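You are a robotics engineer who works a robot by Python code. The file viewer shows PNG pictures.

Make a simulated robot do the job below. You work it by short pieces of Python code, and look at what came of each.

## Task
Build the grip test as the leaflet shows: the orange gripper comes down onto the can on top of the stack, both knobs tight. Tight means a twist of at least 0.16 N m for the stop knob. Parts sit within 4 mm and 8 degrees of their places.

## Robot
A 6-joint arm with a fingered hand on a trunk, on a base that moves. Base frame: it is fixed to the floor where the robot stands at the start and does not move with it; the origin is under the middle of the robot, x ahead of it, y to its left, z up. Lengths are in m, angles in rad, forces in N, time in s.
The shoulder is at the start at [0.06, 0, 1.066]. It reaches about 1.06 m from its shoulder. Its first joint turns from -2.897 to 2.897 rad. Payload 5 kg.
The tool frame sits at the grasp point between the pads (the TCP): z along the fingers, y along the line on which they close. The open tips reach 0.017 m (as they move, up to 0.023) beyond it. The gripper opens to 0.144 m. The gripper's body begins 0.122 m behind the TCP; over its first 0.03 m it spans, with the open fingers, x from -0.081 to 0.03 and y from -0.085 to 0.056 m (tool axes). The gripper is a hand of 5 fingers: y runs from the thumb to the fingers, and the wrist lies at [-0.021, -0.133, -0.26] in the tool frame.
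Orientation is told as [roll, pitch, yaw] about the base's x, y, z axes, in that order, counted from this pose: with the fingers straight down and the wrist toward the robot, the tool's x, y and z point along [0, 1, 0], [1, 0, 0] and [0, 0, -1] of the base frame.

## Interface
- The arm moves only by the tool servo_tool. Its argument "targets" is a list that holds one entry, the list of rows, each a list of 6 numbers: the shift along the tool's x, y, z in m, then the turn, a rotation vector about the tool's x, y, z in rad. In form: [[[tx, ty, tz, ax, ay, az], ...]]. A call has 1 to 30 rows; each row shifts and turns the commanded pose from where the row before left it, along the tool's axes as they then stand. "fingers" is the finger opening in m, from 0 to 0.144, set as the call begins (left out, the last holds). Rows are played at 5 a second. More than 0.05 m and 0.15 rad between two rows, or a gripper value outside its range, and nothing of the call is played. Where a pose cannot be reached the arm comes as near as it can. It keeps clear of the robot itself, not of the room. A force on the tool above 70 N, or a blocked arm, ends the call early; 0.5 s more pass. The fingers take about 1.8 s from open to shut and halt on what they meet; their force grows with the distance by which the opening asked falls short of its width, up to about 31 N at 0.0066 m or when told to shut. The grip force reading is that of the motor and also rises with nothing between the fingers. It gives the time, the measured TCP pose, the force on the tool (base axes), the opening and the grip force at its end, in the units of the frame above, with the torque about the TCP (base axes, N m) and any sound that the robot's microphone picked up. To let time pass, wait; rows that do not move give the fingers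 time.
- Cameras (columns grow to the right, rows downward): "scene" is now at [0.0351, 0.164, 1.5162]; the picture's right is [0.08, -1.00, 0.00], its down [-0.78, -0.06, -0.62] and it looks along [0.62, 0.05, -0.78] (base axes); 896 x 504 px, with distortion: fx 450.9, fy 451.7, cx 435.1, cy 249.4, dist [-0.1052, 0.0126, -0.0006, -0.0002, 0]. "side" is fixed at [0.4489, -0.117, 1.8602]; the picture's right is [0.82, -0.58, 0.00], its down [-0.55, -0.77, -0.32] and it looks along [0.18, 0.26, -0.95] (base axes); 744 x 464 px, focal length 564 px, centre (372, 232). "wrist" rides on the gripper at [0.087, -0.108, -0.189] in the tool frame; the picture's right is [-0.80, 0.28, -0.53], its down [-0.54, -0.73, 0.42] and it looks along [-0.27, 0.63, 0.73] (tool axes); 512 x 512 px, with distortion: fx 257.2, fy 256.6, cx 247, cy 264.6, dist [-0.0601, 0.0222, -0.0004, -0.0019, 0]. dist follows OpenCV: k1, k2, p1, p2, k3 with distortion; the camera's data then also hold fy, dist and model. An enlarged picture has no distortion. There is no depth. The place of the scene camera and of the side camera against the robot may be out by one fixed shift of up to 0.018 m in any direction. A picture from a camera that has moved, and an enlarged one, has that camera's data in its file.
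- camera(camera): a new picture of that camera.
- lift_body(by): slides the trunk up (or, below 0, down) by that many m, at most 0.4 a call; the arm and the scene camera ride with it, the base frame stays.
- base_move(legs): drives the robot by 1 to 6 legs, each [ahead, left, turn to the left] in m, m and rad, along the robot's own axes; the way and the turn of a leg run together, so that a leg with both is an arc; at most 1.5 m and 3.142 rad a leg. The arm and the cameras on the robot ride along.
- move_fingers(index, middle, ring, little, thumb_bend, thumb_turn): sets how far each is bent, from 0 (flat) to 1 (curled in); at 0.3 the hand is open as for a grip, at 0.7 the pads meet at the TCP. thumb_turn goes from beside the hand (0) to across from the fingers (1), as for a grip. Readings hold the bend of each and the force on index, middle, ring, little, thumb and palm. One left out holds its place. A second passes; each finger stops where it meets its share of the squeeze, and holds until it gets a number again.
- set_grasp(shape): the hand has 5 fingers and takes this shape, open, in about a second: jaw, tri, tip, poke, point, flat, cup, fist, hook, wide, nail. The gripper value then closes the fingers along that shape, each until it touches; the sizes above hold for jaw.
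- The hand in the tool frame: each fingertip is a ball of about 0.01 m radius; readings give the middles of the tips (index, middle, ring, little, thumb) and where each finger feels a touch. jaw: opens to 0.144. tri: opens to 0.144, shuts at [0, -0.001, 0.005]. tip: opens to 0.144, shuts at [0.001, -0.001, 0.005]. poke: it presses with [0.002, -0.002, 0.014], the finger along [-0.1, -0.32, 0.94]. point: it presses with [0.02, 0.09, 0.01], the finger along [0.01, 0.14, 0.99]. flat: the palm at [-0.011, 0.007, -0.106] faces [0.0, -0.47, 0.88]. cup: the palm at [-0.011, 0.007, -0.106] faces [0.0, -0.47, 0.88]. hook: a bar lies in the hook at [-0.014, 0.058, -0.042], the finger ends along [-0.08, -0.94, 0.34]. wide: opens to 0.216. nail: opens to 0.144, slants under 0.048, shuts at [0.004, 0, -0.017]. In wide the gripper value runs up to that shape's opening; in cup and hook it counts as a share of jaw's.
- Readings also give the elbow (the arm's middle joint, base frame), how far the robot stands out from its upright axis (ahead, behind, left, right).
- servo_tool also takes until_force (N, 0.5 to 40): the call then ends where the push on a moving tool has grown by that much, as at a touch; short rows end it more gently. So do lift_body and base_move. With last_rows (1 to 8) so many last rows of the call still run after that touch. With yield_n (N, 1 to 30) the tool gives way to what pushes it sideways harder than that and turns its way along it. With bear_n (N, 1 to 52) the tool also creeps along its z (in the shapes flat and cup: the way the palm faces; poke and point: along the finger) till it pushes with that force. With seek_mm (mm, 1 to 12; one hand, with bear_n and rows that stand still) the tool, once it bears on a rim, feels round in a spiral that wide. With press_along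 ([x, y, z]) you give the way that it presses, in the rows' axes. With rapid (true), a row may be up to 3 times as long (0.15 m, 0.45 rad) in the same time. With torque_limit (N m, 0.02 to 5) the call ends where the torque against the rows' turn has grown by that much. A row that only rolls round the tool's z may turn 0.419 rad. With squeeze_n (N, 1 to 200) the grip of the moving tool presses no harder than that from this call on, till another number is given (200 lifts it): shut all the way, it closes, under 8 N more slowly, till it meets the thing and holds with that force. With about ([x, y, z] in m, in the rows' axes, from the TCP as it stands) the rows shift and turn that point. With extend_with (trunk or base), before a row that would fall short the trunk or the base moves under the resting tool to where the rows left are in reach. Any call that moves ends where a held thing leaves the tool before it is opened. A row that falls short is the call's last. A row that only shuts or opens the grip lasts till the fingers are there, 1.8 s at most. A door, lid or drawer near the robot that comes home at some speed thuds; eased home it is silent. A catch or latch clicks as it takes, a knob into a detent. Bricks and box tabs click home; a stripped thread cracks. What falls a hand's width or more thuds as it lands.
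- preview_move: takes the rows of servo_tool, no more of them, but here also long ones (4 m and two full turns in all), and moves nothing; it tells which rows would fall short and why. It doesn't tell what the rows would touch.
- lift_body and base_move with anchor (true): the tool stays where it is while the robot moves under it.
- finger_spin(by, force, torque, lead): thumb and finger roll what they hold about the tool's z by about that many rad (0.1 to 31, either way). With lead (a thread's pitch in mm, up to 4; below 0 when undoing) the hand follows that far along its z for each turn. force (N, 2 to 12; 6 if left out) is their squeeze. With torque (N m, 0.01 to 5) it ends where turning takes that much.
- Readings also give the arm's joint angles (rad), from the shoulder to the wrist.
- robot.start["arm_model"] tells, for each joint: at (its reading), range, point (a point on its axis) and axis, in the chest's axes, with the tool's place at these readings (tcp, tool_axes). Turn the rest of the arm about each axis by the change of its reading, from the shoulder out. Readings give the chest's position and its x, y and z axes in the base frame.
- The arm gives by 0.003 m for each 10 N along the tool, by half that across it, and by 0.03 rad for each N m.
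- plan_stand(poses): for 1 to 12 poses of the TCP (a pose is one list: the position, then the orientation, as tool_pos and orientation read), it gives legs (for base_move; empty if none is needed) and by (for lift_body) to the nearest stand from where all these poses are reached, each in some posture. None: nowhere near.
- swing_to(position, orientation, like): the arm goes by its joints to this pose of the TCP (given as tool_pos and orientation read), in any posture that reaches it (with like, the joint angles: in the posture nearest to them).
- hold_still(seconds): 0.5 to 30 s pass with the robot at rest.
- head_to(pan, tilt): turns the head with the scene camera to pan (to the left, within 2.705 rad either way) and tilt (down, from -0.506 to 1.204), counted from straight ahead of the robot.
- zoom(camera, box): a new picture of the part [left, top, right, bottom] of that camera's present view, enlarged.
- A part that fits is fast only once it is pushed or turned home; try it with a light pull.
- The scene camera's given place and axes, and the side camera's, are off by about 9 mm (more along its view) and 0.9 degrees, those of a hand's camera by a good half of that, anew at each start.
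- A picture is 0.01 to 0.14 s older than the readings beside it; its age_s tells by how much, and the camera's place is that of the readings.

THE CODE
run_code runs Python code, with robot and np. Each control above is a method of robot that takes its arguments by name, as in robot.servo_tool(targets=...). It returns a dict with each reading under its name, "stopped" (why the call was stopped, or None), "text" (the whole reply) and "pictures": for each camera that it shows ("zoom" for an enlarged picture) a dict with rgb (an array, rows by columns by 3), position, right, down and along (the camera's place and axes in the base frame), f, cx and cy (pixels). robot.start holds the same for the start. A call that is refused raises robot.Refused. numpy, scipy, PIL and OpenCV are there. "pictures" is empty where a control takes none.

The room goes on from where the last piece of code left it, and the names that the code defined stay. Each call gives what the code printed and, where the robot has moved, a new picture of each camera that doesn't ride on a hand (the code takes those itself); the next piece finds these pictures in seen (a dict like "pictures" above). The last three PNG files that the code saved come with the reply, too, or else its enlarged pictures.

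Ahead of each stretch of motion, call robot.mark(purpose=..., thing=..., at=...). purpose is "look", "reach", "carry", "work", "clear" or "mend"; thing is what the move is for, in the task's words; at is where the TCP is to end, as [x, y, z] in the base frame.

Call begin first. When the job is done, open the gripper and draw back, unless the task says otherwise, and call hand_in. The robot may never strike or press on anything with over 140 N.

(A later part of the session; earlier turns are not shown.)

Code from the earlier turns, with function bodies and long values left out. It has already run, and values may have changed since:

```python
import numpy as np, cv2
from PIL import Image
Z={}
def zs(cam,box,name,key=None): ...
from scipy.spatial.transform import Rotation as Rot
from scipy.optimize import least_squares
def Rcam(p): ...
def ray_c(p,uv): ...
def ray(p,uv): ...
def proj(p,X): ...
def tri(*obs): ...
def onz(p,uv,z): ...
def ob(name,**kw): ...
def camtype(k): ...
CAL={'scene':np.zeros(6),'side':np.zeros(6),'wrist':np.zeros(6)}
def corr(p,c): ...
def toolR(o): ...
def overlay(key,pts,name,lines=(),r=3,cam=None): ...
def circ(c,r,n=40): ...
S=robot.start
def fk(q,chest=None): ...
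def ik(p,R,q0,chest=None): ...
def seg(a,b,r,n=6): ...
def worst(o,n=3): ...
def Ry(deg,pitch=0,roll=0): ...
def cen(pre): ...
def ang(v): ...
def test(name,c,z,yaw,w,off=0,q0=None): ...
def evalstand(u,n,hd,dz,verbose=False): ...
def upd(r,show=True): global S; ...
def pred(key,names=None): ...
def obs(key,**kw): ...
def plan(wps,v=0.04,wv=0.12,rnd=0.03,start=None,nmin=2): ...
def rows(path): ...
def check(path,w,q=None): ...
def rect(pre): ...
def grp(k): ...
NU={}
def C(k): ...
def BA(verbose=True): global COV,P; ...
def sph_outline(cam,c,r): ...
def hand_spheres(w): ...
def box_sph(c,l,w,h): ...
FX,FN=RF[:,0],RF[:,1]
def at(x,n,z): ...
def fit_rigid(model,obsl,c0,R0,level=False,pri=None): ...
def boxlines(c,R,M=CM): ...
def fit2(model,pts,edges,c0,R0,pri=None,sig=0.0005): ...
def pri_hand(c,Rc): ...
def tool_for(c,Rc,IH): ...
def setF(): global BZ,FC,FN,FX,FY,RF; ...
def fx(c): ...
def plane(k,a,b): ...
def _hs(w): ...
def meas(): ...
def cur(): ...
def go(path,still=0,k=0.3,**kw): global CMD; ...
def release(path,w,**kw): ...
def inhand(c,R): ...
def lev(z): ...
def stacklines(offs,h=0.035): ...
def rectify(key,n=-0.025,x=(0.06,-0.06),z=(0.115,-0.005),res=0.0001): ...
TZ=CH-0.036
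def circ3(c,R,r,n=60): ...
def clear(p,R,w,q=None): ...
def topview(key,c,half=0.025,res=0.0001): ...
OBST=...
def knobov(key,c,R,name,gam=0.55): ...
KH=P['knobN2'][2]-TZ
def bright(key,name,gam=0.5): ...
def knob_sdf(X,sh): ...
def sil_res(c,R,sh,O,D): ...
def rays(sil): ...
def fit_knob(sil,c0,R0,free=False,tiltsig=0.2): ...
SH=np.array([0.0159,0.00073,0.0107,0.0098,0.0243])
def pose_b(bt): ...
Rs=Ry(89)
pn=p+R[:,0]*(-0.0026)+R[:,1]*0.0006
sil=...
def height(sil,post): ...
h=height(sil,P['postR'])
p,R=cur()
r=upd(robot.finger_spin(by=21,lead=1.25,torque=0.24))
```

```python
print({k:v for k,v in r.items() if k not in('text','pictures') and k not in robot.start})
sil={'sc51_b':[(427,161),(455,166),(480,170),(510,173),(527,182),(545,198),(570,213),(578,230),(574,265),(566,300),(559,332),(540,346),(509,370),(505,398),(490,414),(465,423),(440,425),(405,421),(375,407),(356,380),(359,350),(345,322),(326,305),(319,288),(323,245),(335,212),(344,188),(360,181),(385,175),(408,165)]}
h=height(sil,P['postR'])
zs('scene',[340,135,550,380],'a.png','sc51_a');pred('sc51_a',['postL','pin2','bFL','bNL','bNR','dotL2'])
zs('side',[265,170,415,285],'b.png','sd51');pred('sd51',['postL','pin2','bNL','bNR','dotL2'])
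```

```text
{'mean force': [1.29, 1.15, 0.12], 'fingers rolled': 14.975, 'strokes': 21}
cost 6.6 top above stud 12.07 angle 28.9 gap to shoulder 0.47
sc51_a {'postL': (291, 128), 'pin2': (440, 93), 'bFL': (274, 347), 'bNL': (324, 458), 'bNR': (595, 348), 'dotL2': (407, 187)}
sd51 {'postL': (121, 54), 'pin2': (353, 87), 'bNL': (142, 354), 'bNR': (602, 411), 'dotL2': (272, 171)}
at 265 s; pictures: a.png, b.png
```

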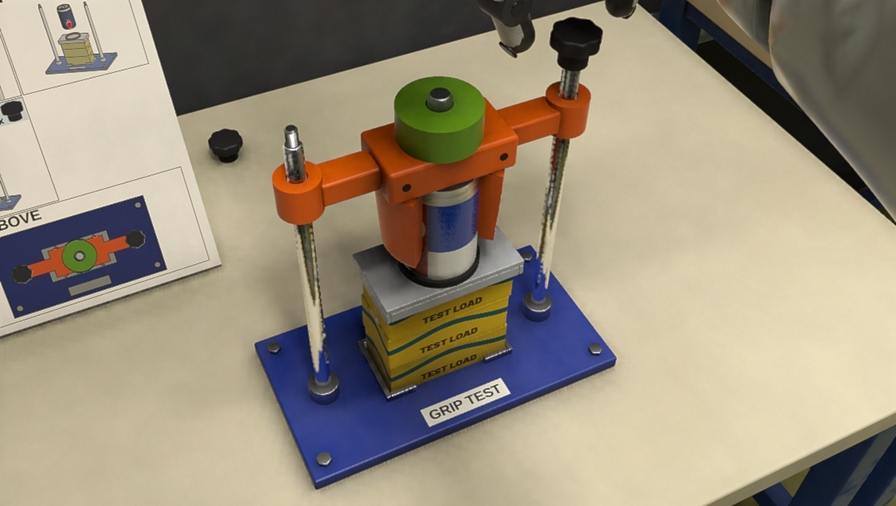

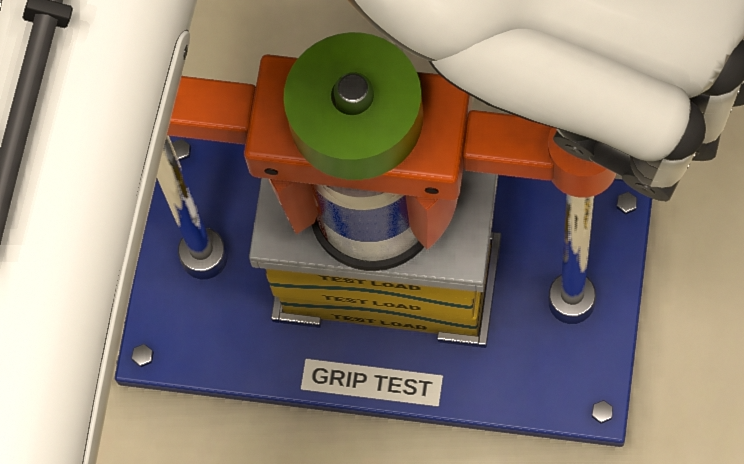

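```python
CMD=meas();p,R=cur()
Rs=Ry(-38.6);pn=P['postR']+[0,0,h-0.0005]
robot.mark(purpose='work',thing='first knob',at=pn.tolist())
go(plan([(pn,Rs)],v=0.008),fingers=0.046)
upd(robot.servo_tool(targets=[[[0]*6]*3],fingers=0.0,squeeze_n=200));print(S['fingertips'],S.get('touch'),S.get('mean force'))
zs('wrist',[215,297,270,352],'b.png','w52_b');bright('w52_b','b.png')
zs('scene',[485,127,530,177],'a.png','sc52_b');bright('sc52_b','a.png')
print([l for l in S['text'].split('\n') if 'allow' in l])
```

```text
{'t': 265.9, 'stopped': None, 'tool_pos': [0.6748, 0.1443, 1.028], 'orientation': [0.001, -0.004, -0.675], 'ft_force': [0.8, 0.3, 1.0], 'ft_torque': [0.03, 0.0, 0.02], 'width': 0.0434, 'gripper_force': 0.0, 'finger forces': [0.0, 0.0, 0.0, 0.1, 0.1, 0.0], 'joint angles': [-0.782, 0.131, 0.0, 1.403, -1.23, 1.854, 0.871], 'chest position': [0.1465, -0.1373, 0.8896]}
pos err mm [-0.3 -0.2 -0.5] rot err deg [-0.1  -0.21 -0.07]
{'t': 267.8, 'stopped': None, 'tool_pos': [0.6757, 0.1426, 1.0289], 'orientation': [0.001, -0.006, -0.677], 'ft_force': [2.3, -5.0, 0.3], 'ft_torque': [-0.18, -0.06, -0.17], 'width': 0.0208, 'gripper_force': 31.0, 'finger forces': [31.3, 0.0, 0.0, 0.0, 26.7, 0.1], 'joint angles': [-0.782, 0.129, 0.0, 1.405, -1.234, 1.857, 0.871], 'chest position': [0.1466, -0.1376, 0.8896]}
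[[0.0031, 0.0226, 0.0077], [-0.0123, -0.0053, -0.0803], [-0.0351, -0.0097, -0.0903], [-0.0515, -0.0092, -0.0989], [0.0004, -0.0231, 0.0042]] [[0.0026, 0.0165, 0.0073], None, None, None, [0.0016, -0.015, 0.0057]] [0.78, -1.7, 0.14]
["joints allow a turn about the tool's z of: [0.698, -2.967]"]
at 268 s; pictures: scene, side, b.png, a.png
```

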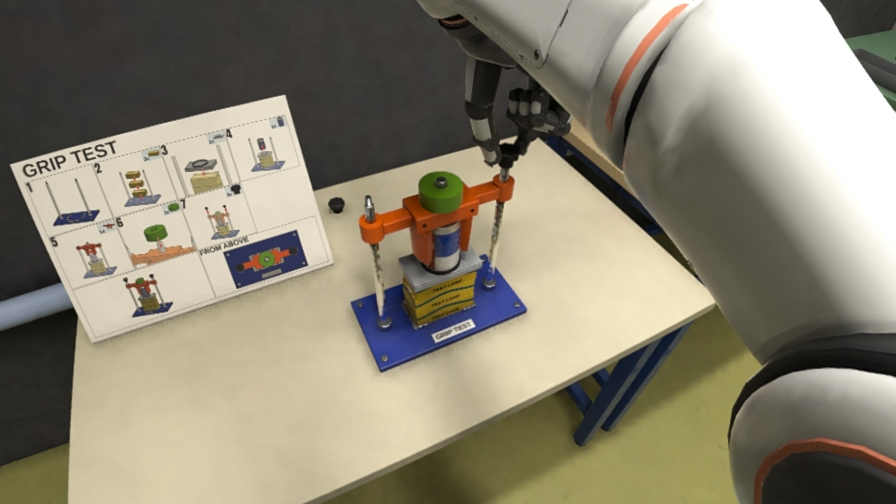

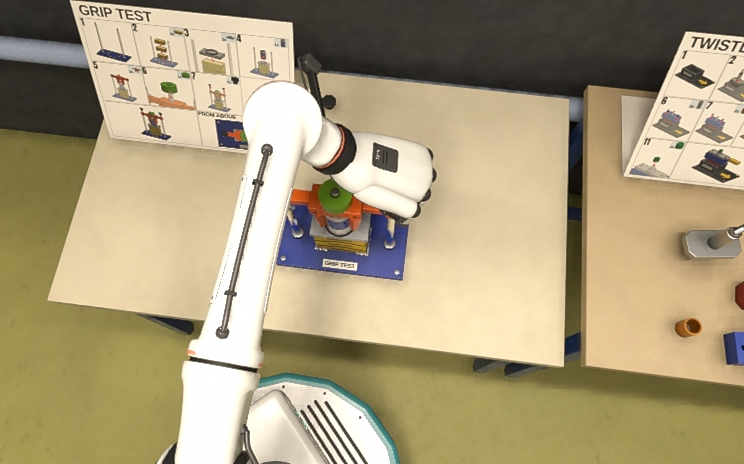

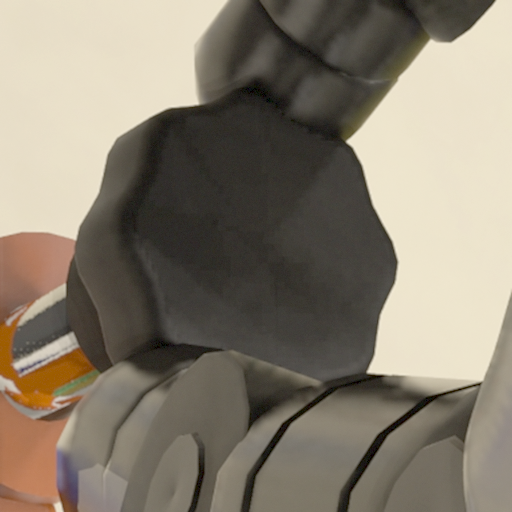

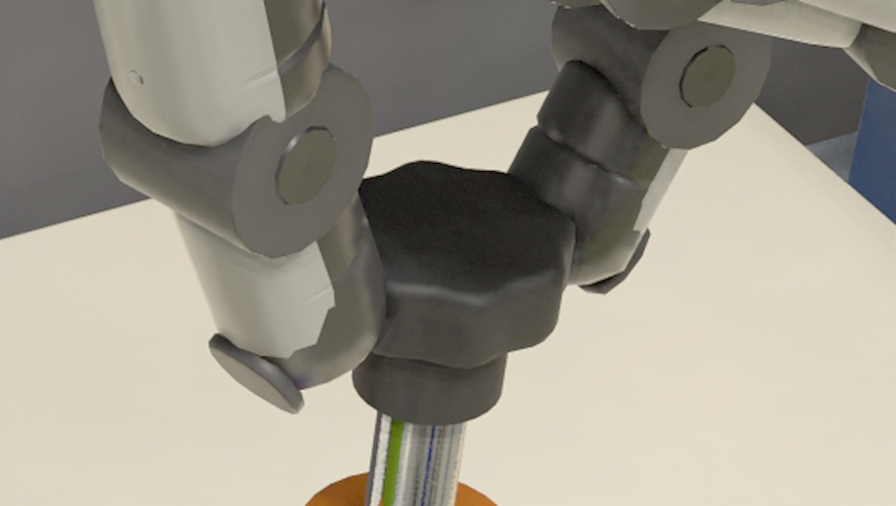

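```python
def twist(n,step,lim,still=0):
    global CMD
    p,R=cur()
    path=[(p,R@Rot.from_rotvec([0,0,step*i]).as_matrix()) for i in range(n+1)]
    r=go(path,torque_limit=lim,still=still);print('turned',np.degrees(Rot.from_matrix(R.T@meas()[1]).as_rotvec()).round(1),S['fingertips'][0],S['fingertips'][4],S.get('touch'));return r
twist(14,0.022,0.38)
zs('wrist',[215,297,270,352],'b.png','w53_b');bright('w53_b','b.png')
zs('scene',[485,127,530,177],'a.png','sc53_b');bright('sc53_b','a.png')
```

```text
{'t': 271.8, 'stopped': None, 'tool_pos': [0.6771, 0.1434, 1.0283], 'orientation': [0.01, -0.005, -0.969], 'ft_force': [4.5, -1.9, 1.0], 'ft_torque': [-0.16, -0.14, 0.34], 'width': 0.0205, 'gripper_force': 31.4, 'finger forces': [33.9, 0.1, 0.0, 0.0, 28.6, 0.0], 'joint angles': [-0.792, 0.246, 0.0, 1.257, -1.395, 2.15, 0.941], 'chest position': [0.1478, -0.1364, 0.8879]}
pos err mm [ 2.1 -1.  -0. ] rot err deg [ 0.11 -0.57  0.75]
turned [-0.3  0.5 16.9] [0.0008, 0.022, 0.0064] [-0.0017, -0.0229, 0.0039] [[0.001, 0.0162, 0.007], None, None, None, [-0.0003, -0.0147, 0.0045]]
at 272 s; pictures: scene, side, b.png, a.png
```

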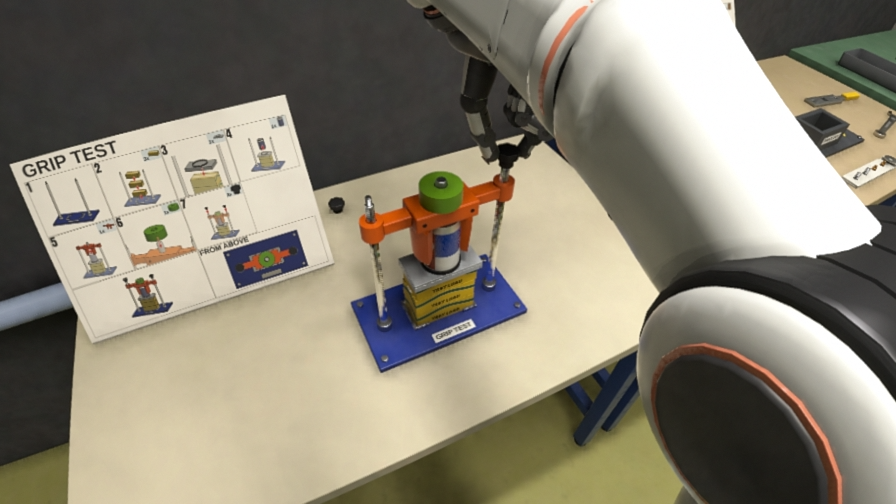

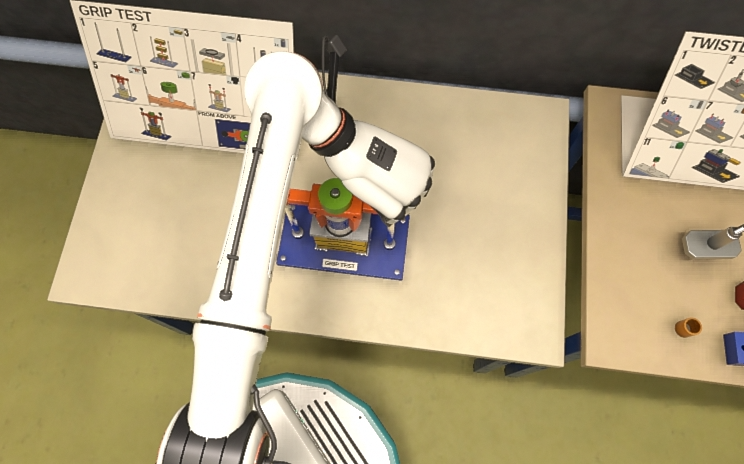

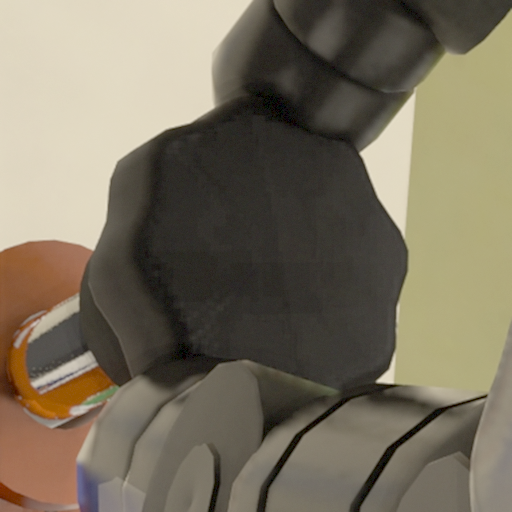

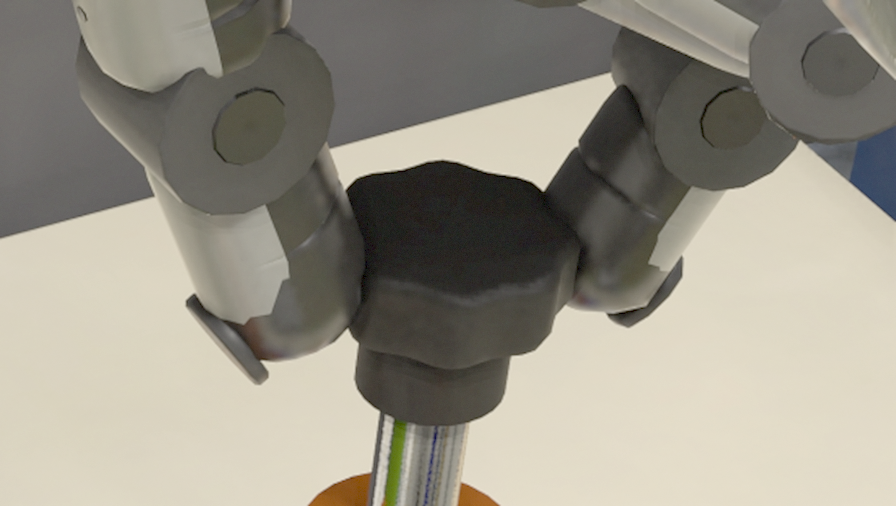

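```python
print(S.get('heard'),[l for l in S['text'].split('\n') if 'heard' in l])
HELD=[]
OBST['knobR']=(P['postR'],(0.016,0.016),P['postR'][2]+0.0125)
p,R=cur()
path1=plan([(p+[0,0,0.04],R)],v=0.022)
robot.mark(purpose='clear',thing='first knob',at=path1[-1][0].tolist())
release(path1,0.05,squeeze_n=12);print(S.get('heard'))
zs('scene',[485,127,530,177],'a.png','sc54_b');bright('sc54_b','a.png')
Rg=Ry(56.5);pg=np.r_[P['knobF'][:2],TZ+KH-0.0008];print(fx(pg))
path2=plan([(at(-0.05,0.14,1.075),Ry(5)),(np.r_[pg[:2],1.02]-FX*0.045-FN*0.03,Rg),(pg+[0,0,0.12]-FX*0.02,Rg),(pg+[0,0,0.055]-FX*0.002,Rg),(pg+[0,0,0.03],Rg)],v=0.04,wv=0.13,rnd=0.035)
q=check(path2,0.05);print([worst(clear(a,b,0.05),1)[0] for a,b in path2]);check(plan([(pg,Rg)],start=path2[-1]),0.05,q)
print(robot.preview_move(targets=[rows(path2)])['text'])
```

```text
None []
{'t': 275.1, 'stopped': None, 'tool_pos': [0.6765, 0.1437, 1.068], 'orientation': [0.001, 0.001, -0.978], 'ft_force': [0.5, 0.5, 0.5], 'ft_torque': [0.02, 0.0, 0.0], 'width': 0.05, 'gripper_force': 0.0, 'finger forces': [0.1, 0.0, 0.0, 0.2, 0.0, 0.1], 'joint angles': [-0.789, 0.284, 0.0, 1.105, -1.506, 2.313, 0.768], 'chest position': [0.1474, -0.1363, 0.8879]}
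pos err mm [ 0.8 -0.4 -0.3] rot err deg [0.07 0.22 0.01]
None
[ 77.5176 312.637   10.6862]
rows 24 clear [('fore-postL', -5), ('palm-leaf', 19), ('fing-knobR', 23), ('thumb-knobR', 25)] ikerr 0.0093 minbend 1.39 maxdq 0.3 qend [-0.79  1.58  0.   -0.44 -0.37  1.64 -0.67]
[('fing-knobR', 24), ('fing-knobR', 24), ('fing-knobR', 24), ('fing-knobR', 23), ('fing-knobR', 32), ('fing-knobR', 47), ('thumb-can', 60), ('thumb-can', 69), ('thumb-can', 78), ('thumb-can', 88), ('thumb-can', 99), ('thumb-can', 110), ('thumb-can', 124), ('thumb-can', 139), ('fing-leaf', 125), ('fing-leaf', 101), ('fing-leaf', 78), ('fing-leaf', 61), ('fing-leaf', 50), ('fing-leaf', 42), ('fing-leaf', 34), ('palm-leaf', 26), ('palm-leaf', 21), ('palm-leaf', 20), ('palm-leaf', 19)]
rows 3 clear [('fore-postL', -5), ('palm-leaf', 19), ('thumb-leaf', 36), ('fing-leaf', 55)] ikerr 0.0 minbend 1.62 maxdq 0.04 qend [-0.79  1.65  0.   -0.49 -0.36  1.62 -0.66]
would fall short: row 16, 17 (row 16: the arm is stretched; short by 0.009 m and 0.052 rad; another posture of the arm reaches the last pose; with extend_with the robot looks for a place from which the rows are in reach)
fingertips at the last pose, as now bent (base frame): [[0.78, 0.521, 0.79], [0.767, 0.48, 0.863], [0.784, 0.463, 0.873], [0.797, 0.452, 0.883], [0.739, 0.461, 0.792]]
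at 275 s; pictures: scene, side, a.png
```

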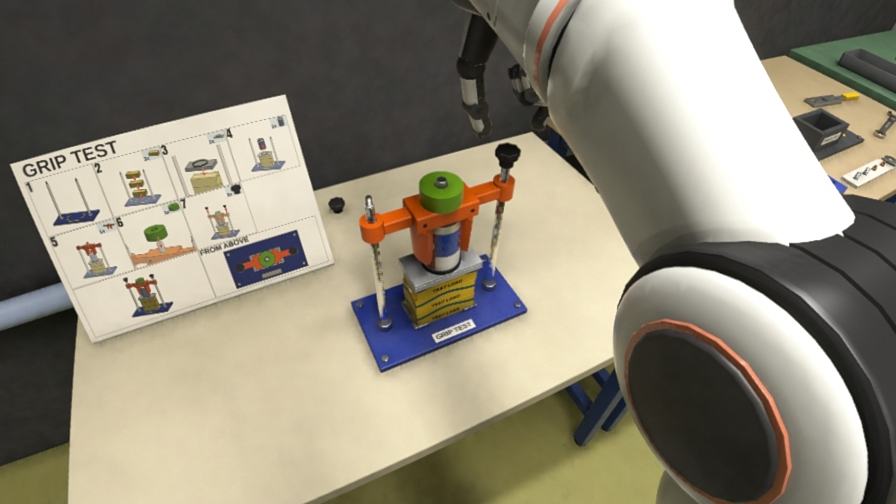

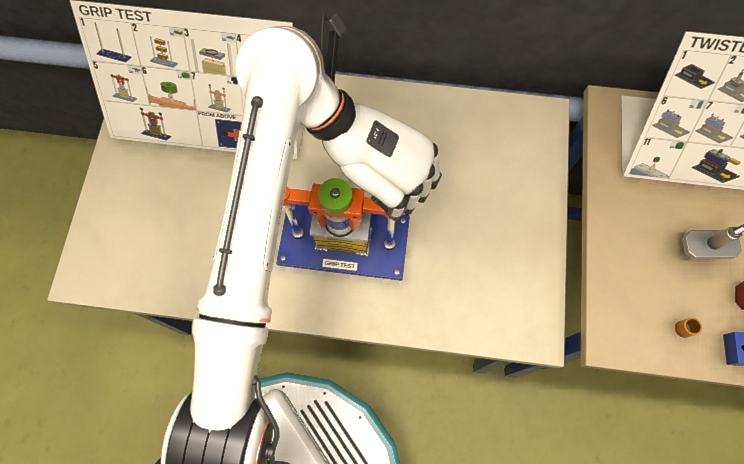

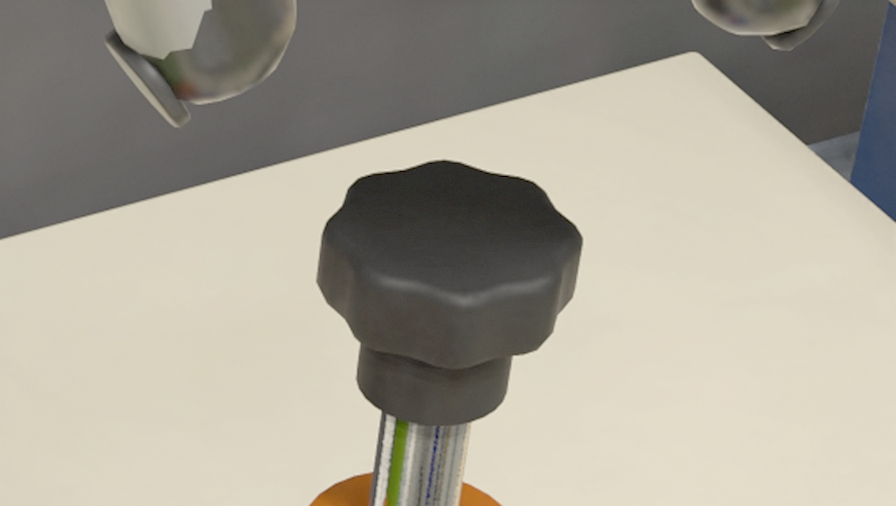

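```python
path2=plan([(at(-0.06,0.08,1.065),Ry(0)),(at(0.01,0.19,0.98),Ry(45)),(at(0.052,0.285,0.86),Rg),(pg+[0,0,0.05]-FX*0.002,Rg),(pg+[0,0,0.03],Rg)],v=0.04,wv=0.13,rnd=0.035)
q=check(path2,0.05);print([worst(clear(a,b,0.05),1)[0] for a,b in path2]);check(plan([(pg,Rg)],start=path2[-1]),0.05,q)
print(robot.preview_move(targets=[rows(path2)])['text'])
qq,_=ik(pg,Rg,q);_,_,pts=fk(qq);print(pts[5],pts[4],fx(pts[5]),fx(pts[4]))
```

```text
rows 22 clear [('palm-leaf', 19), ('fing-knobR', 21), ('thumb-knobR', 25), ('fore-postL', 28)] ikerr 0.0 minbend 0.91 maxdq 0.16 qend [-0.79  0.88  0.    0.85 -0.07  0.91 -0.51]
[('fing-knobR', 24), ('fing-knobR', 24), ('fing-knobR', 23), ('fing-knobR', 21), ('fing-knobR', 21), ('fing-knobR', 27), ('fing-knobR', 37), ('thumb-can', 44), ('thumb-can', 46), ('thumb-can', 46), ('thumb-can', 47), ('thumb-can', 54), ('thumb-can', 67), ('thumb-can', 81), ('thumb-can', 89), ('thumb-can', 100), ('fing-leaf', 82), ('fing-leaf', 59), ('fing-leaf', 44), ('palm-leaf', 32), ('palm-leaf', 24), ('palm-leaf', 20), ('palm-leaf', 19)]
rows 3 clear [('fore-postL', 15), ('palm-leaf', 19), ('thumb-leaf', 36), ('fing-leaf', 55)] ikerr 0.0 minbend 0.83 maxdq 0.04 qend [-0.79  0.9   0.    0.9  -0.04  0.83 -0.51]
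every row is in reach
fingertips at the last pose, as now bent (base frame): [[0.78, 0.522, 0.79], [0.767, 0.481, 0.863], [0.784, 0.464, 0.874], [0.797, 0.453, 0.884], [0.739, 0.461, 0.792]]
[0.7049 0.3681 1.0249] [0.5139 0.1746 1.0876] [ 35.1435 184.4696 270.9459] [ 44.2321 -87.2489 333.662 ]
at 275 s; pictures: scene, side
```

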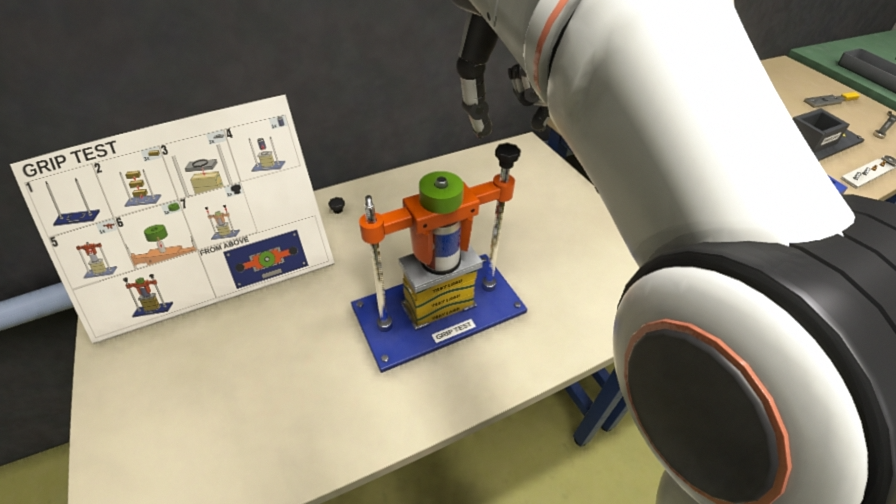

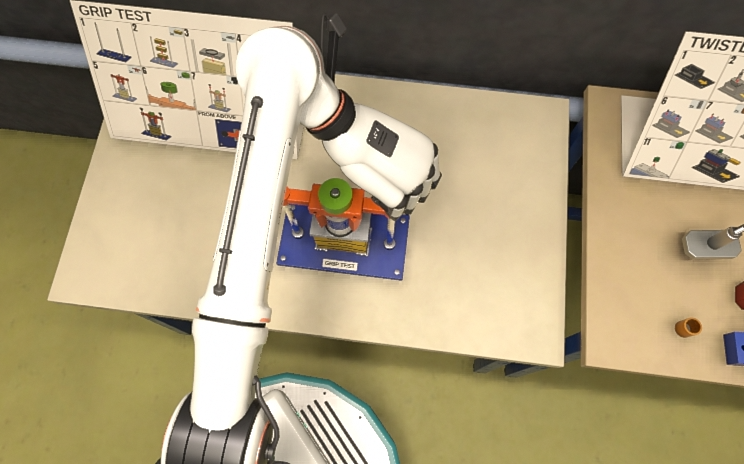

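```python
def fore_clear(q,chest):
    _,_,pts=fk(q,chest);v=np.array(seg(pts[5],pts[3]+(pts[4]-pts[3])*1.0,0.055,25));o={}
    for n,(c,half,top) in list(OBST.items())+[('postL',(P['postL'],(0.006,0.006),P['postL'][2]))]:
        e=v[:,:3]-c;d=np.c_[np.maximum(np.abs(e@FX)-half[0],0),np.maximum(np.abs(e@FN)-half[1],0),np.maximum(v[:,2]-top,0)]
        o[n]=(np.linalg.norm(d,axis=1)-v[:,3]).min()
    return worst(o)
for dz in (0,0.06,0.10,0.14):
    ch=np.array(S['chest position'])+[0,0,dz];qq,e=ik(pg,Rg,q,ch);q2,e2=ik(P['postL']+[0,0,0.012],Ry(89),[-0.6,-0.05,0,1.7,0.3,1.2,-1.6],ch)
    print(dz,qq.round(2),fore_clear(qq,ch),q2.round(2))
```

```text
0 [-0.79  0.9   0.    0.9  -0.04  0.83 -0.51] [('can', -1), ('pin', 5), ('postL', 13)] [-0.67 -0.01  0.    1.56  0.12  1.41 -1.38]
0.06 [-0.79  0.94  0.    0.97  0.02  0.7  -0.51] [('can', 15), ('pin', 21), ('postL', 28)] [-0.67 -0.02  0.    1.72  0.21  1.26 -1.41]
0.1 [-0.79  0.99  0.    0.99  0.07  0.63 -0.51] [('can', 24), ('pin', 31), ('postL', 37)] [-0.67 -0.01  0.    1.81  0.27  1.16 -1.44]
0.14 [-0.79  1.04  0.    1.    0.11  0.56 -0.52] [('can', 32), ('pin', 39), ('postL', 45)] [-0.67  0.01  0.    1.88  0.34  1.06 -1.48]
at 275 s; pictures: none, as the robot has not moved
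```

```python
robot.mark(purpose='reach',thing='second knob',at=pg.tolist())
upd(robot.lift_body(by=0.12,anchor=True));CMD=meas()
path2=plan([(at(-0.06,0.08,1.068),Ry(0)),(at(0.01,0.19,0.98),Ry(45)),(at(0.052,0.285,0.86),Rg),(pg+[0,0,0.05]-FX*0.002,Rg),(pg+[0,0,0.03],Rg)],v=0.04,wv=0.13,rnd=0.035)
q=check(path2,0.05)
pv=robot.preview_move(targets=[rows(path2)])['text'];print(pv)
assert pv.startswith('every row')
go(path2,fingers=0.046)
zs('wrist',[130,240,290,400],'a.png','w55_a');pred('w55_a')
Z['w55']=robot.camera(camera='wrist')['pictures']['wrist'];Image.fromarray(Z['w55']['rgb']).save('b.png')
```

```text
{'t': 277.5, 'stopped': None, 'tool_pos': [0.6755, 0.1434, 1.0664], 'orientation': [-0.001, 0.002, -0.978], 'ft_force': [0.0, -0.1, -1.0], 'ft_torque': [-0.05, -0.03, -0.03], 'width': 0.05, 'gripper_force': 0.0, 'finger forces': [0.0, 0.0, 0.0, 0.0, 0.0, 0.0], 'joint angles': [-0.789, 0.239, 0.0, 1.464, -1.253, 1.925, 1.182], 'chest position': [0.1484, -0.1373, 1.0088]}
rows 22 clear [('palm-leaf', 19), ('fing-knobR', 21), ('thumb-knobR', 24), ('fing-leaf', 33)] ikerr 0.0 minbend 0.64 maxdq 0.2 qend [-0.79  0.98  0.    0.99  0.06  0.64 -0.51]
every row is in reach
fingertips at the last pose, as now bent (base frame): [[0.782, 0.522, 0.791], [0.769, 0.481, 0.864], [0.786, 0.464, 0.875], [0.799, 0.453, 0.885], [0.742, 0.461, 0.793]]
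{'t': 282.4, 'stopped': None, 'tool_pos': [0.7613, 0.4911, 0.7969], 'orientation': [-0.006, -0.003, 0.984], 'ft_force': [-0.1, -0.9, -0.2], 'ft_torque': [0.0, -0.03, -0.01], 'width': 0.049, 'gripper_force': 0.1, 'finger forces': [0.0, 0.0, 0.0, 0.0, 0.0, 0.0], 'joint angles': [-0.794, 0.963, 0.0, 0.997, 0.051, 0.635, -0.501], 'chest position': [0.1476, -0.1358, 1.0086]}
pos err mm [0.6 0.1 2.2] rot err deg [-0.05 -0.38 -0.12]
w55_a {'knobF': (313, 293)}
at 282 s; pictures: scene, side, a.png, b.png
```

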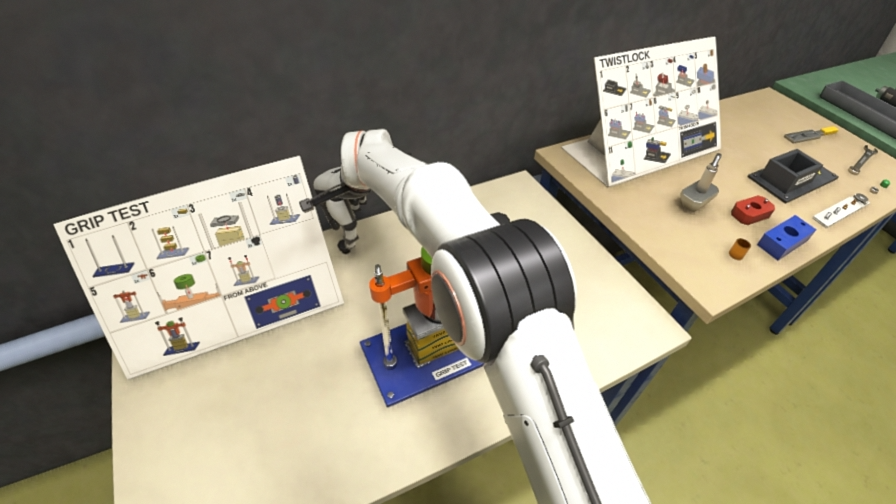

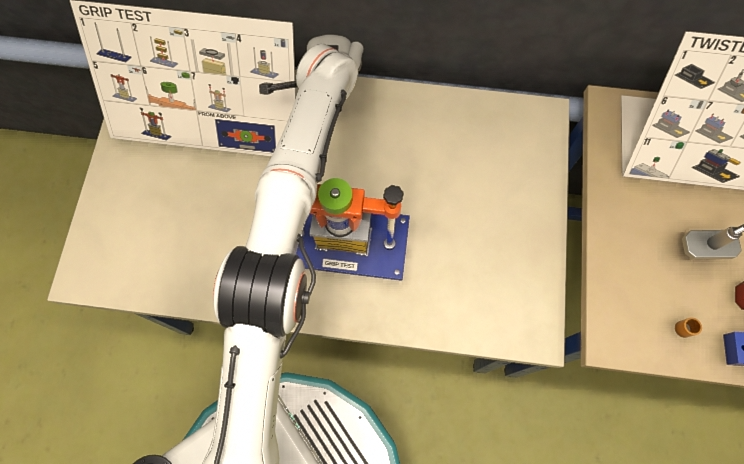

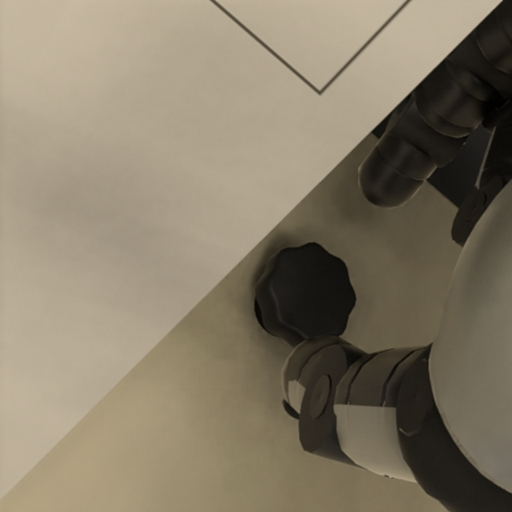

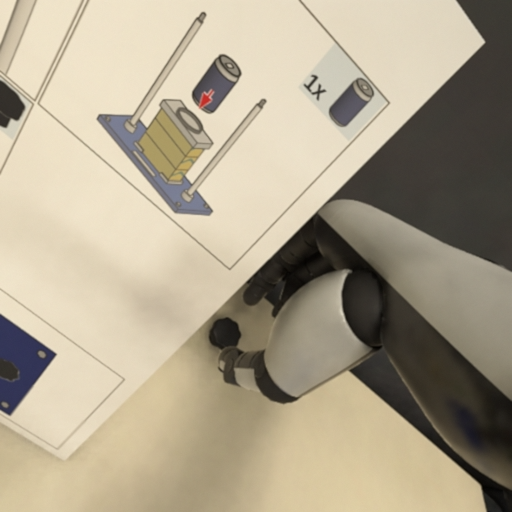

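```python
p,R=cur();pg=np.r_[(p-R[:,0]*0.0004)[:2],TZ+KH-0.001]
go(plan([(pg,Rg)],v=0.012),until_force=4)
upd(robot.servo_tool(targets=[[[0]*6]],fingers=0.018,squeeze_n=12));print(S['fingertips'],S.get('touch'),S.get('mean force'))
zs('wrist',[215,297,270,352],'b.png','w56_b');bright('w56_b','b.png')
```

```text
{'t': 284.3, 'stopped': None, 'tool_pos': [0.7629, 0.4911, 0.7654], 'orientation': [-0.006, -0.003, 0.984], 'ft_force': [-0.6, -0.5, -0.2], 'ft_torque': [0.0, 0.01, 0.04], 'width': 0.049, 'gripper_force': 0.1, 'finger forces': [0.0, 0.0, 0.1, 0.0, 0.1, 0.0], 'joint angles': [-0.792, 1.005, 0.0, 1.0, 0.084, 0.583, -0.51], 'chest position': [0.1477, -0.1358, 1.0086]}
pos err mm [1.7 0.3 0.9] rot err deg [-0.05 -0.38 -0.12]
{'t': 285.6, 'stopped': None, 'tool_pos': [0.7629, 0.4911, 0.7655], 'orientation': [-0.006, -0.003, 0.984], 'ft_force': [0.9, -0.6, -0.1], 'ft_torque': [0.01, 0.01, 0.01], 'width': 0.0282, 'gripper_force': 12.6, 'finger forces': [10.1, 0.1, 0.0, 0.0, 10.4, 0.0], 'joint angles': [-0.792, 1.005, 0.0, 1.002, 0.084, 0.583, -0.508], 'chest position': [0.1477, -0.1358, 1.0086]}
[[-0.0004, 0.022, 0.0054], [-0.0128, -0.005, -0.0761], [-0.0353, -0.0107, -0.086], [-0.051, -0.0107, -0.0956], [-0.0003, -0.024, 0.0038]] [[0.0012, 0.0141, 0.0055], None, None, None, [0.0004, -0.0161, 0.0051]] [0.16, 0.07, 0.24]
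at 286 s; pictures: scene, side, b.png
```

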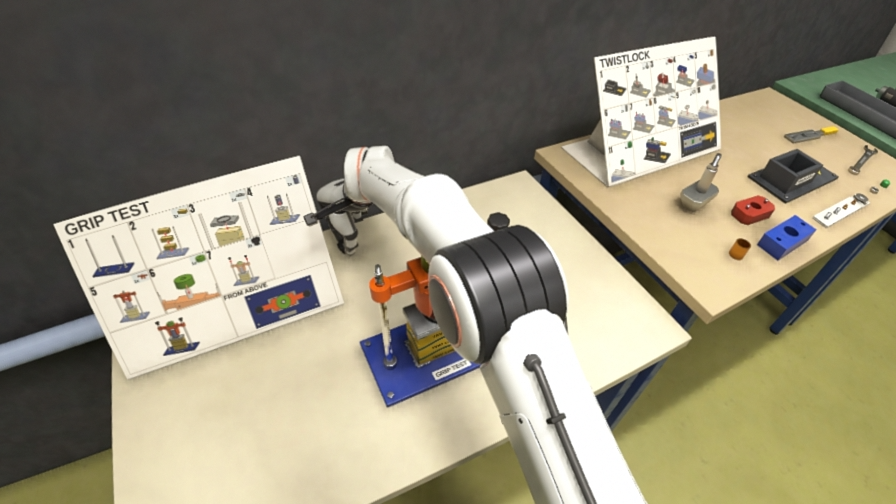

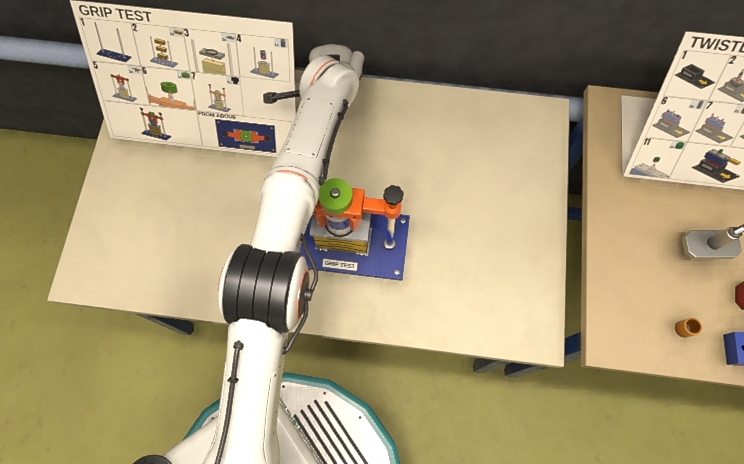

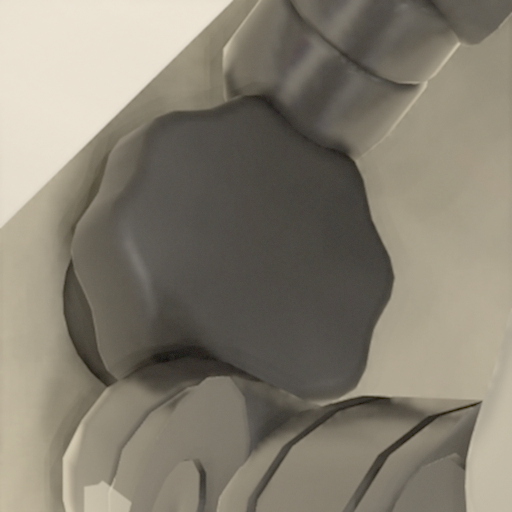

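```python
pm,Rm=meas()
sil={'w56_b':[(163,114),(200,109),(140,129),(110,151),(100,185),(80,220),(71,250),(67,280),(64,310),(72,345),(90,372),(362,178),(372,220),(390,255),(394,280),(385,310),(372,340),(365,372),(352,391)]}
O,D=rays(sil)
s=min((least_squares(lambda x:np.r_[sil_res(np.r_[pm[:2]+x[:2]*0.001,TZ+KH],Ry(th+x[2]),SH,O,D)/0.0003],[0,0,0.],loss='soft_l1') for th in (0,15,30)),key=lambda s:s.cost)
t=Rm.T@(np.r_[pm[:2]+s.x[:2]*0.001,TZ+KH]-pm);print(s.cost,t*1000)
IH=(t,np.eye(3));HELD=[np.array([0,0,0.006,0.016]),np.array([0,0,0.016,0.01])]
p,R=cur();Rt=Ry(88)
pt,Rt=tool_for(P['postL']+[0,0,SH[4]+0.007],Rt,IH)
path=plan([(p+[0,0,0.04]-FX*0.003,R),(at(0.05,0.275,0.88),R),(at(0.05,0.16,1.02),Ry(68)),(at(0.088,0.045,1.072),Ry(84)),(pt+[0,0,0.014],Rt),(pt,Rt)],v=0.034,rnd=0.03)
check(path,0.03);print([worst(clear(a,b,0.03),1)[0] for a,b in path])
pv=robot.preview_move(targets=[rows(path)])['text'];print(pv)
assert pv.startswith('every row')
robot.mark(purpose='carry',thing='second knob',at=(pt-[0,0,0.014]).tolist())
go(path);print(S['fingertips'],S.get('touch'))
sc=robot.camera(camera='scene')['pictures']['scene'];u,v=proj(corr(sc,CAL['scene']),P['postL']+[0,0,0.012])[0];u,v=int(u),int(v)
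BOXL=[u-23,v-25,u+23,v+25]
zs('scene',BOXL,'a.png','sc57_b');bright('sc57_b','a.png')
zs('wrist',[215,297,270,352],'b.png','w57_b');bright('w57_b','b.png')
zs('wrist',[140,230,330,420],'c.png','w57_a')
for k in ('sc57_b','w57_b','w57_a'): pred(k,['postL','shL','pin2','bFL','bNL','dotL2'])
```

```text
0.9671288203148383 [2.177  0.5525 0.0268]
rows 18 clear [('held-postL', -1), ('fing-postL', 19), ('thumb-postL', 19), ('palm-leaf', 22)] ikerr 0.0 minbend 0.59 maxdq 0.09 qend [-0.67 -0.01  0.    1.81  0.27  1.15 -1.42]
[('palm-leaf', 23), ('palm-leaf', 22), ('palm-leaf', 23), ('palm-leaf', 26), ('palm-leaf', 30), ('fing-leaf', 34), ('fing-leaf', 36), ('fing-leaf', 42), ('fing-leaf', 62), ('fing-leaf', 87), ('thumb-can', 94), ('thumb-can', 86), ('thumb-can', 65), ('thumb-can', 48), ('thumb-can', 45), ('thumb-postL', 36), ('held-postL', 18), ('held-postL', 5), ('held-postL', -1)]
every row is in reach
fingertips at the last pose, as now bent (base frame): [[0.54, 0.295, 1.045], [0.551, 0.267, 1.126], [0.574, 0.261, 1.136], [0.59, 0.261, 1.145], [0.539, 0.249, 1.046]]
{'t': 289.6, 'stopped': None, 'tool_pos': [0.5392, 0.272, 1.0504], 'orientation': [0.004, 0.0, 1.531], 'ft_force': [-0.4, 0.6, -0.5], 'ft_torque': [0.02, -0.02, 0.01], 'width': 0.0282, 'gripper_force': 11.6, 'finger forces': [9.8, 0.0, 0.1, 0.0, 10.0, 0.0], 'joint angles': [-0.668, -0.014, 0.0, 1.806, 0.272, 1.147, -1.417], 'chest position': [0.1481, -0.1362, 1.0095]}
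pos err mm [ 1.  -0.3  2.1] rot err deg [ 0.01  0.23 -0.28]
[[-0.0004, 0.022, 0.0054], [-0.0123, -0.0023, -0.0832], [-0.0354, -0.0068, -0.0918], [-0.0521, -0.0077, -0.1001], [-0.0003, -0.024, 0.0038]] [[0.0006, 0.0154, 0.0048], None, None, None, [0.0001, -0.0168, 0.0048]]
sc57_b {'postL': (463, 322), 'shL': (471, 384)}
w57_b {'postL': (91, 317), 'shL': (38, 344)}
w57_a {'postL': (229, 268), 'shL': (213, 276), 'bFL': (109, 298), 'dotL2': (183, 466)}
at 290 s; pictures: scene, side, a.png, b.png, c.png
```

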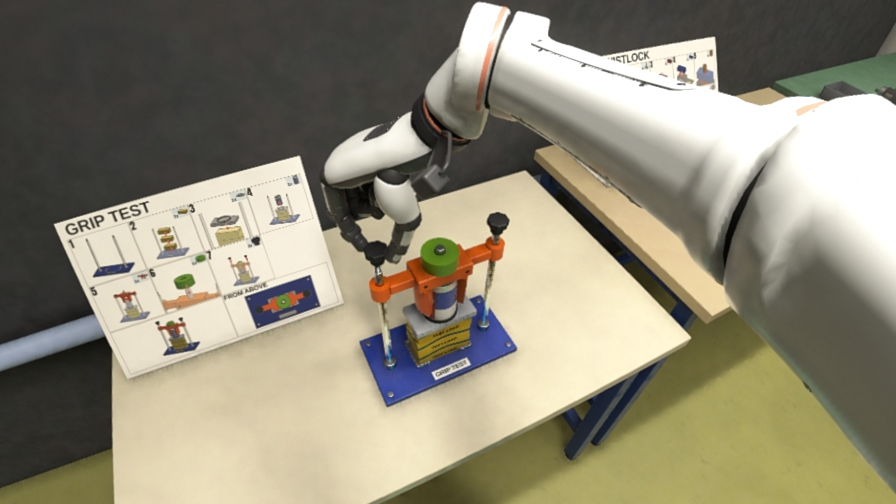

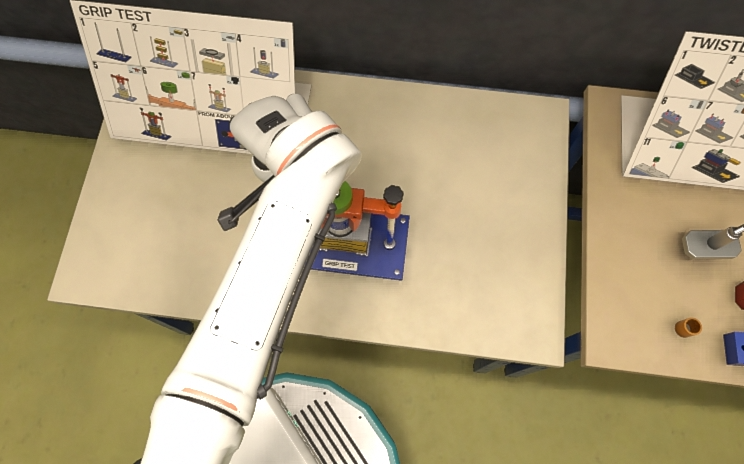

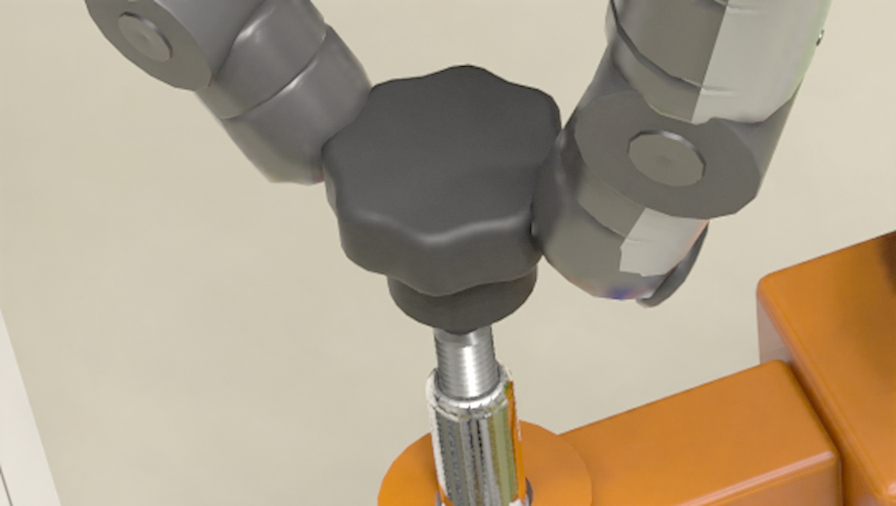

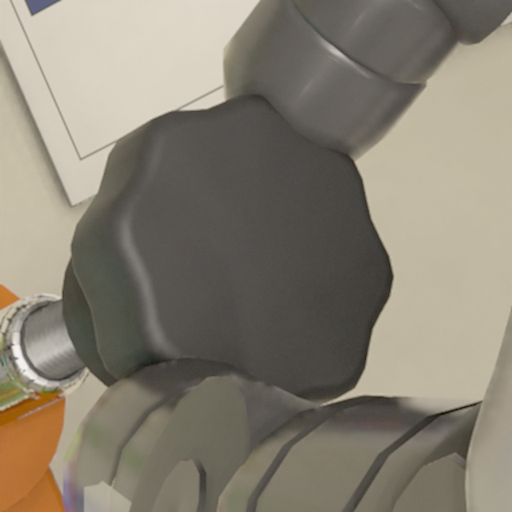

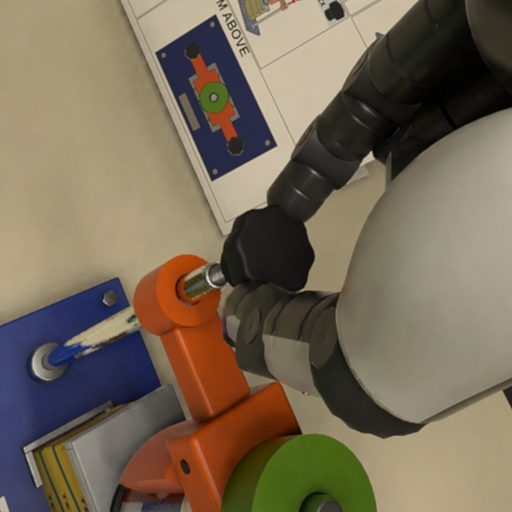

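```python
obs('w57_a',bFL=(110,297),dotL2=(185,466));obs('w57_b',shL=(44,343));obs('sc57_b',shL=(471,381))
zs('scene',[340,200,530,410],'c.png','sc57_a');pred('sc57_a',['pin2','bFL','bNL','bNR','dotL2','lab1','lab3'])
BA([]);setF()
pm,Rm=meas()
sil={'sc57_b':[(375,85),(405,78),(435,73),(455,66),(470,66),(490,72),(510,84),(535,89),(552,98),(560,118),(326,185),(330,205),(339,222),(342,248),(355,264),(378,274),(390,295),(405,314),(430,327),(500,320),(522,305),(535,285)],
'w57_b':[(163,114),(200,109),(140,129),(110,151),(100,185),(80,220),(71,250),(66,275),(63,305),(70,340),(90,372),(362,178),(372,220),(388,255),(393,280),(384,308),(371,338),(364,370),(352,390)]}
ck,Rk,sh=fit_knob(sil,P['postL']+[0,0.0,0.032],Rm,tiltsig=0.015)
print('top',(ck-P['postL'])*1000,'bottom',(ck+Rk[:,2]*sh[4]-P['postL'])*1000,'axis',Rk[:,2])
print('in hand',Rm.T@(ck-pm)*1000,cur()[1].T@(ck-cur()[0])*1000,Rm.T@Rk[:,2],NU['w57'],NU['sc57'])
O,D=rays(sil);print((sil_res(ck,Rk,sh,O,D)*1000).round(1))
```

```text
sc57_a {'pin2': (460, 112), 'bFL': (287, 342), 'bNL': (341, 465), 'bNR': (623, 343), 'dotL2': (427, 206), 'lab1': (440, 412), 'lab3': (534, 393)}
cost 115.9812868066477 n 360
{'scene': array([ 0.0062, -0.0035, -0.0015, -0.0063,  0.0062, -0.0012]), 'side': array([ 0.0023, -0.0049, -0.0013, -0.0008, -0.0039,  0.0031]), 'wrist': array([ 0.0011, -0.0033, -0.0064,  0.0102,  0.0016,  0.0013])}
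wrist sd [0.0007 0.0006 0.0008 0.0012 0.0012 0.0013]
big [('cR4', 'sd_right', np.float64(2.8)), ('cM4', 'w0_right', np.float64(2.9)), ('cM3', 'sc1_right', np.float64(2.6)), ('cR4', 'sc4_cM', np.float64(3.1))]
FC [0.6056 0.2088 1.017 ] 47.277360669173945 0.7539745391306459
cost 6.3 n 41 sd [0.26 0.25 0.39] [0.6 0.6 1.1] shape [15.9   0.73 10.7   9.8  24.3 ]
top [ 3.2039  1.0988 29.2013] bottom [2.8499 0.9824 4.9035] axis [-0.0146 -0.0048 -0.9999]
in hand [-0.0369  2.0751  4.1669] [-0.7439  1.9227  2.7051] [ 0.0104 -0.0054  0.9999] [-0.0003  0.     -0.     -0.0001 -0.0004  0.0001] [-0.      0.0001 -0.     -0.0003 -0.     -0.    ]
[-0.1 -0.1 -0.1 -0.1 -0.2 -0.1 -0.3 -0.2 -0.1  0.  -0.1 -0.1 -0.2 -0.1 -0.2  0.1  0.2  0.   0.  -0.1  0.   0.1  0.3  0.3  0.2  0.2  0.   0.  -0.1
 -0.   0.   0.1  0.1  0.2  0.3  0.3  0.2  0.1  0.3  0.2  0.2]
at 290 s; pictures: c.png
```

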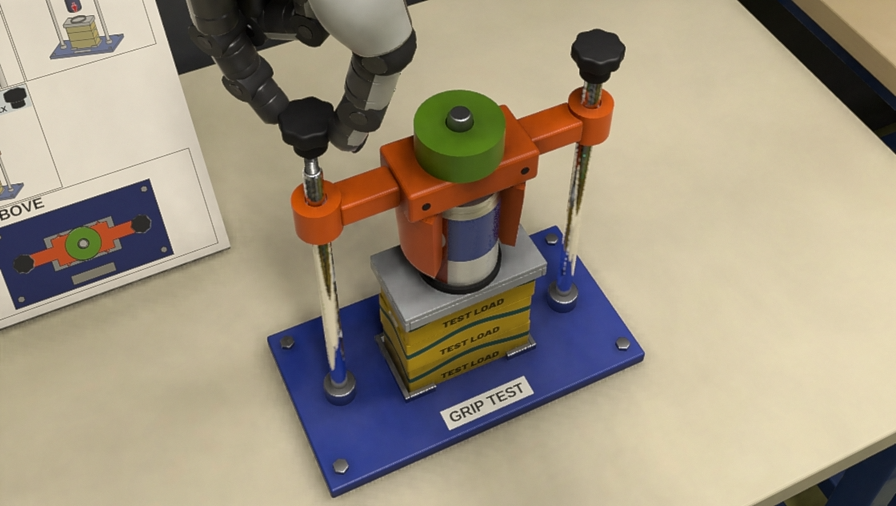

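```python
p,R=cur();p1=p+[-0.0009,0.0002,0]
path=plan([(np.r_[p1[:2],1.045],R),(np.r_[p1[:2],1.031],R)],v=0.0025,rnd=0.001)
go(path,until_force=2);print('z vs expected 1.0347:',S['tool_pos'][2],S.get('touch'))
zs('scene',BOXL,'a.png','sc58_b');bright('sc58_b','a.png')
zs('wrist',[215,297,270,352],'b.png','w58_b');bright('w58_b','b.png')
```

```text
{'t': 292.2, 'stopped': "stopped in row 10: the force on the tool changed by as much as was asked; the commanded pose now lies on the row's line, as far along as the tool got", 'tool_pos': [0.5375, 0.2734, 1.0346], 'orientation': [0.003, 0.001, 1.537], 'ft_force': [0.3, 0.8, 0.3], 'ft_torque': [-0.02, 0.01, 0.0], 'width': 0.0282, 'gripper_force': 11.5, 'finger forces': [10.3, 0.0, 0.0, 0.0, 9.9, 0.0], 'joint angles': [-0.668, -0.005, 0.0, 1.834, 0.298, 1.117, -1.438], 'chest position': [0.1481, -0.1362, 1.0095]}
pos err mm [-0.1  1.   3.6] rot err deg [-0.05  0.11  0.15]
z vs expected 1.0347: 1.0346 [[0.0017, 0.0161, 0.0057], None, None, None, [0.0012, -0.0157, 0.0052]]
at 292 s; pictures: scene, side, a.png, b.png
```

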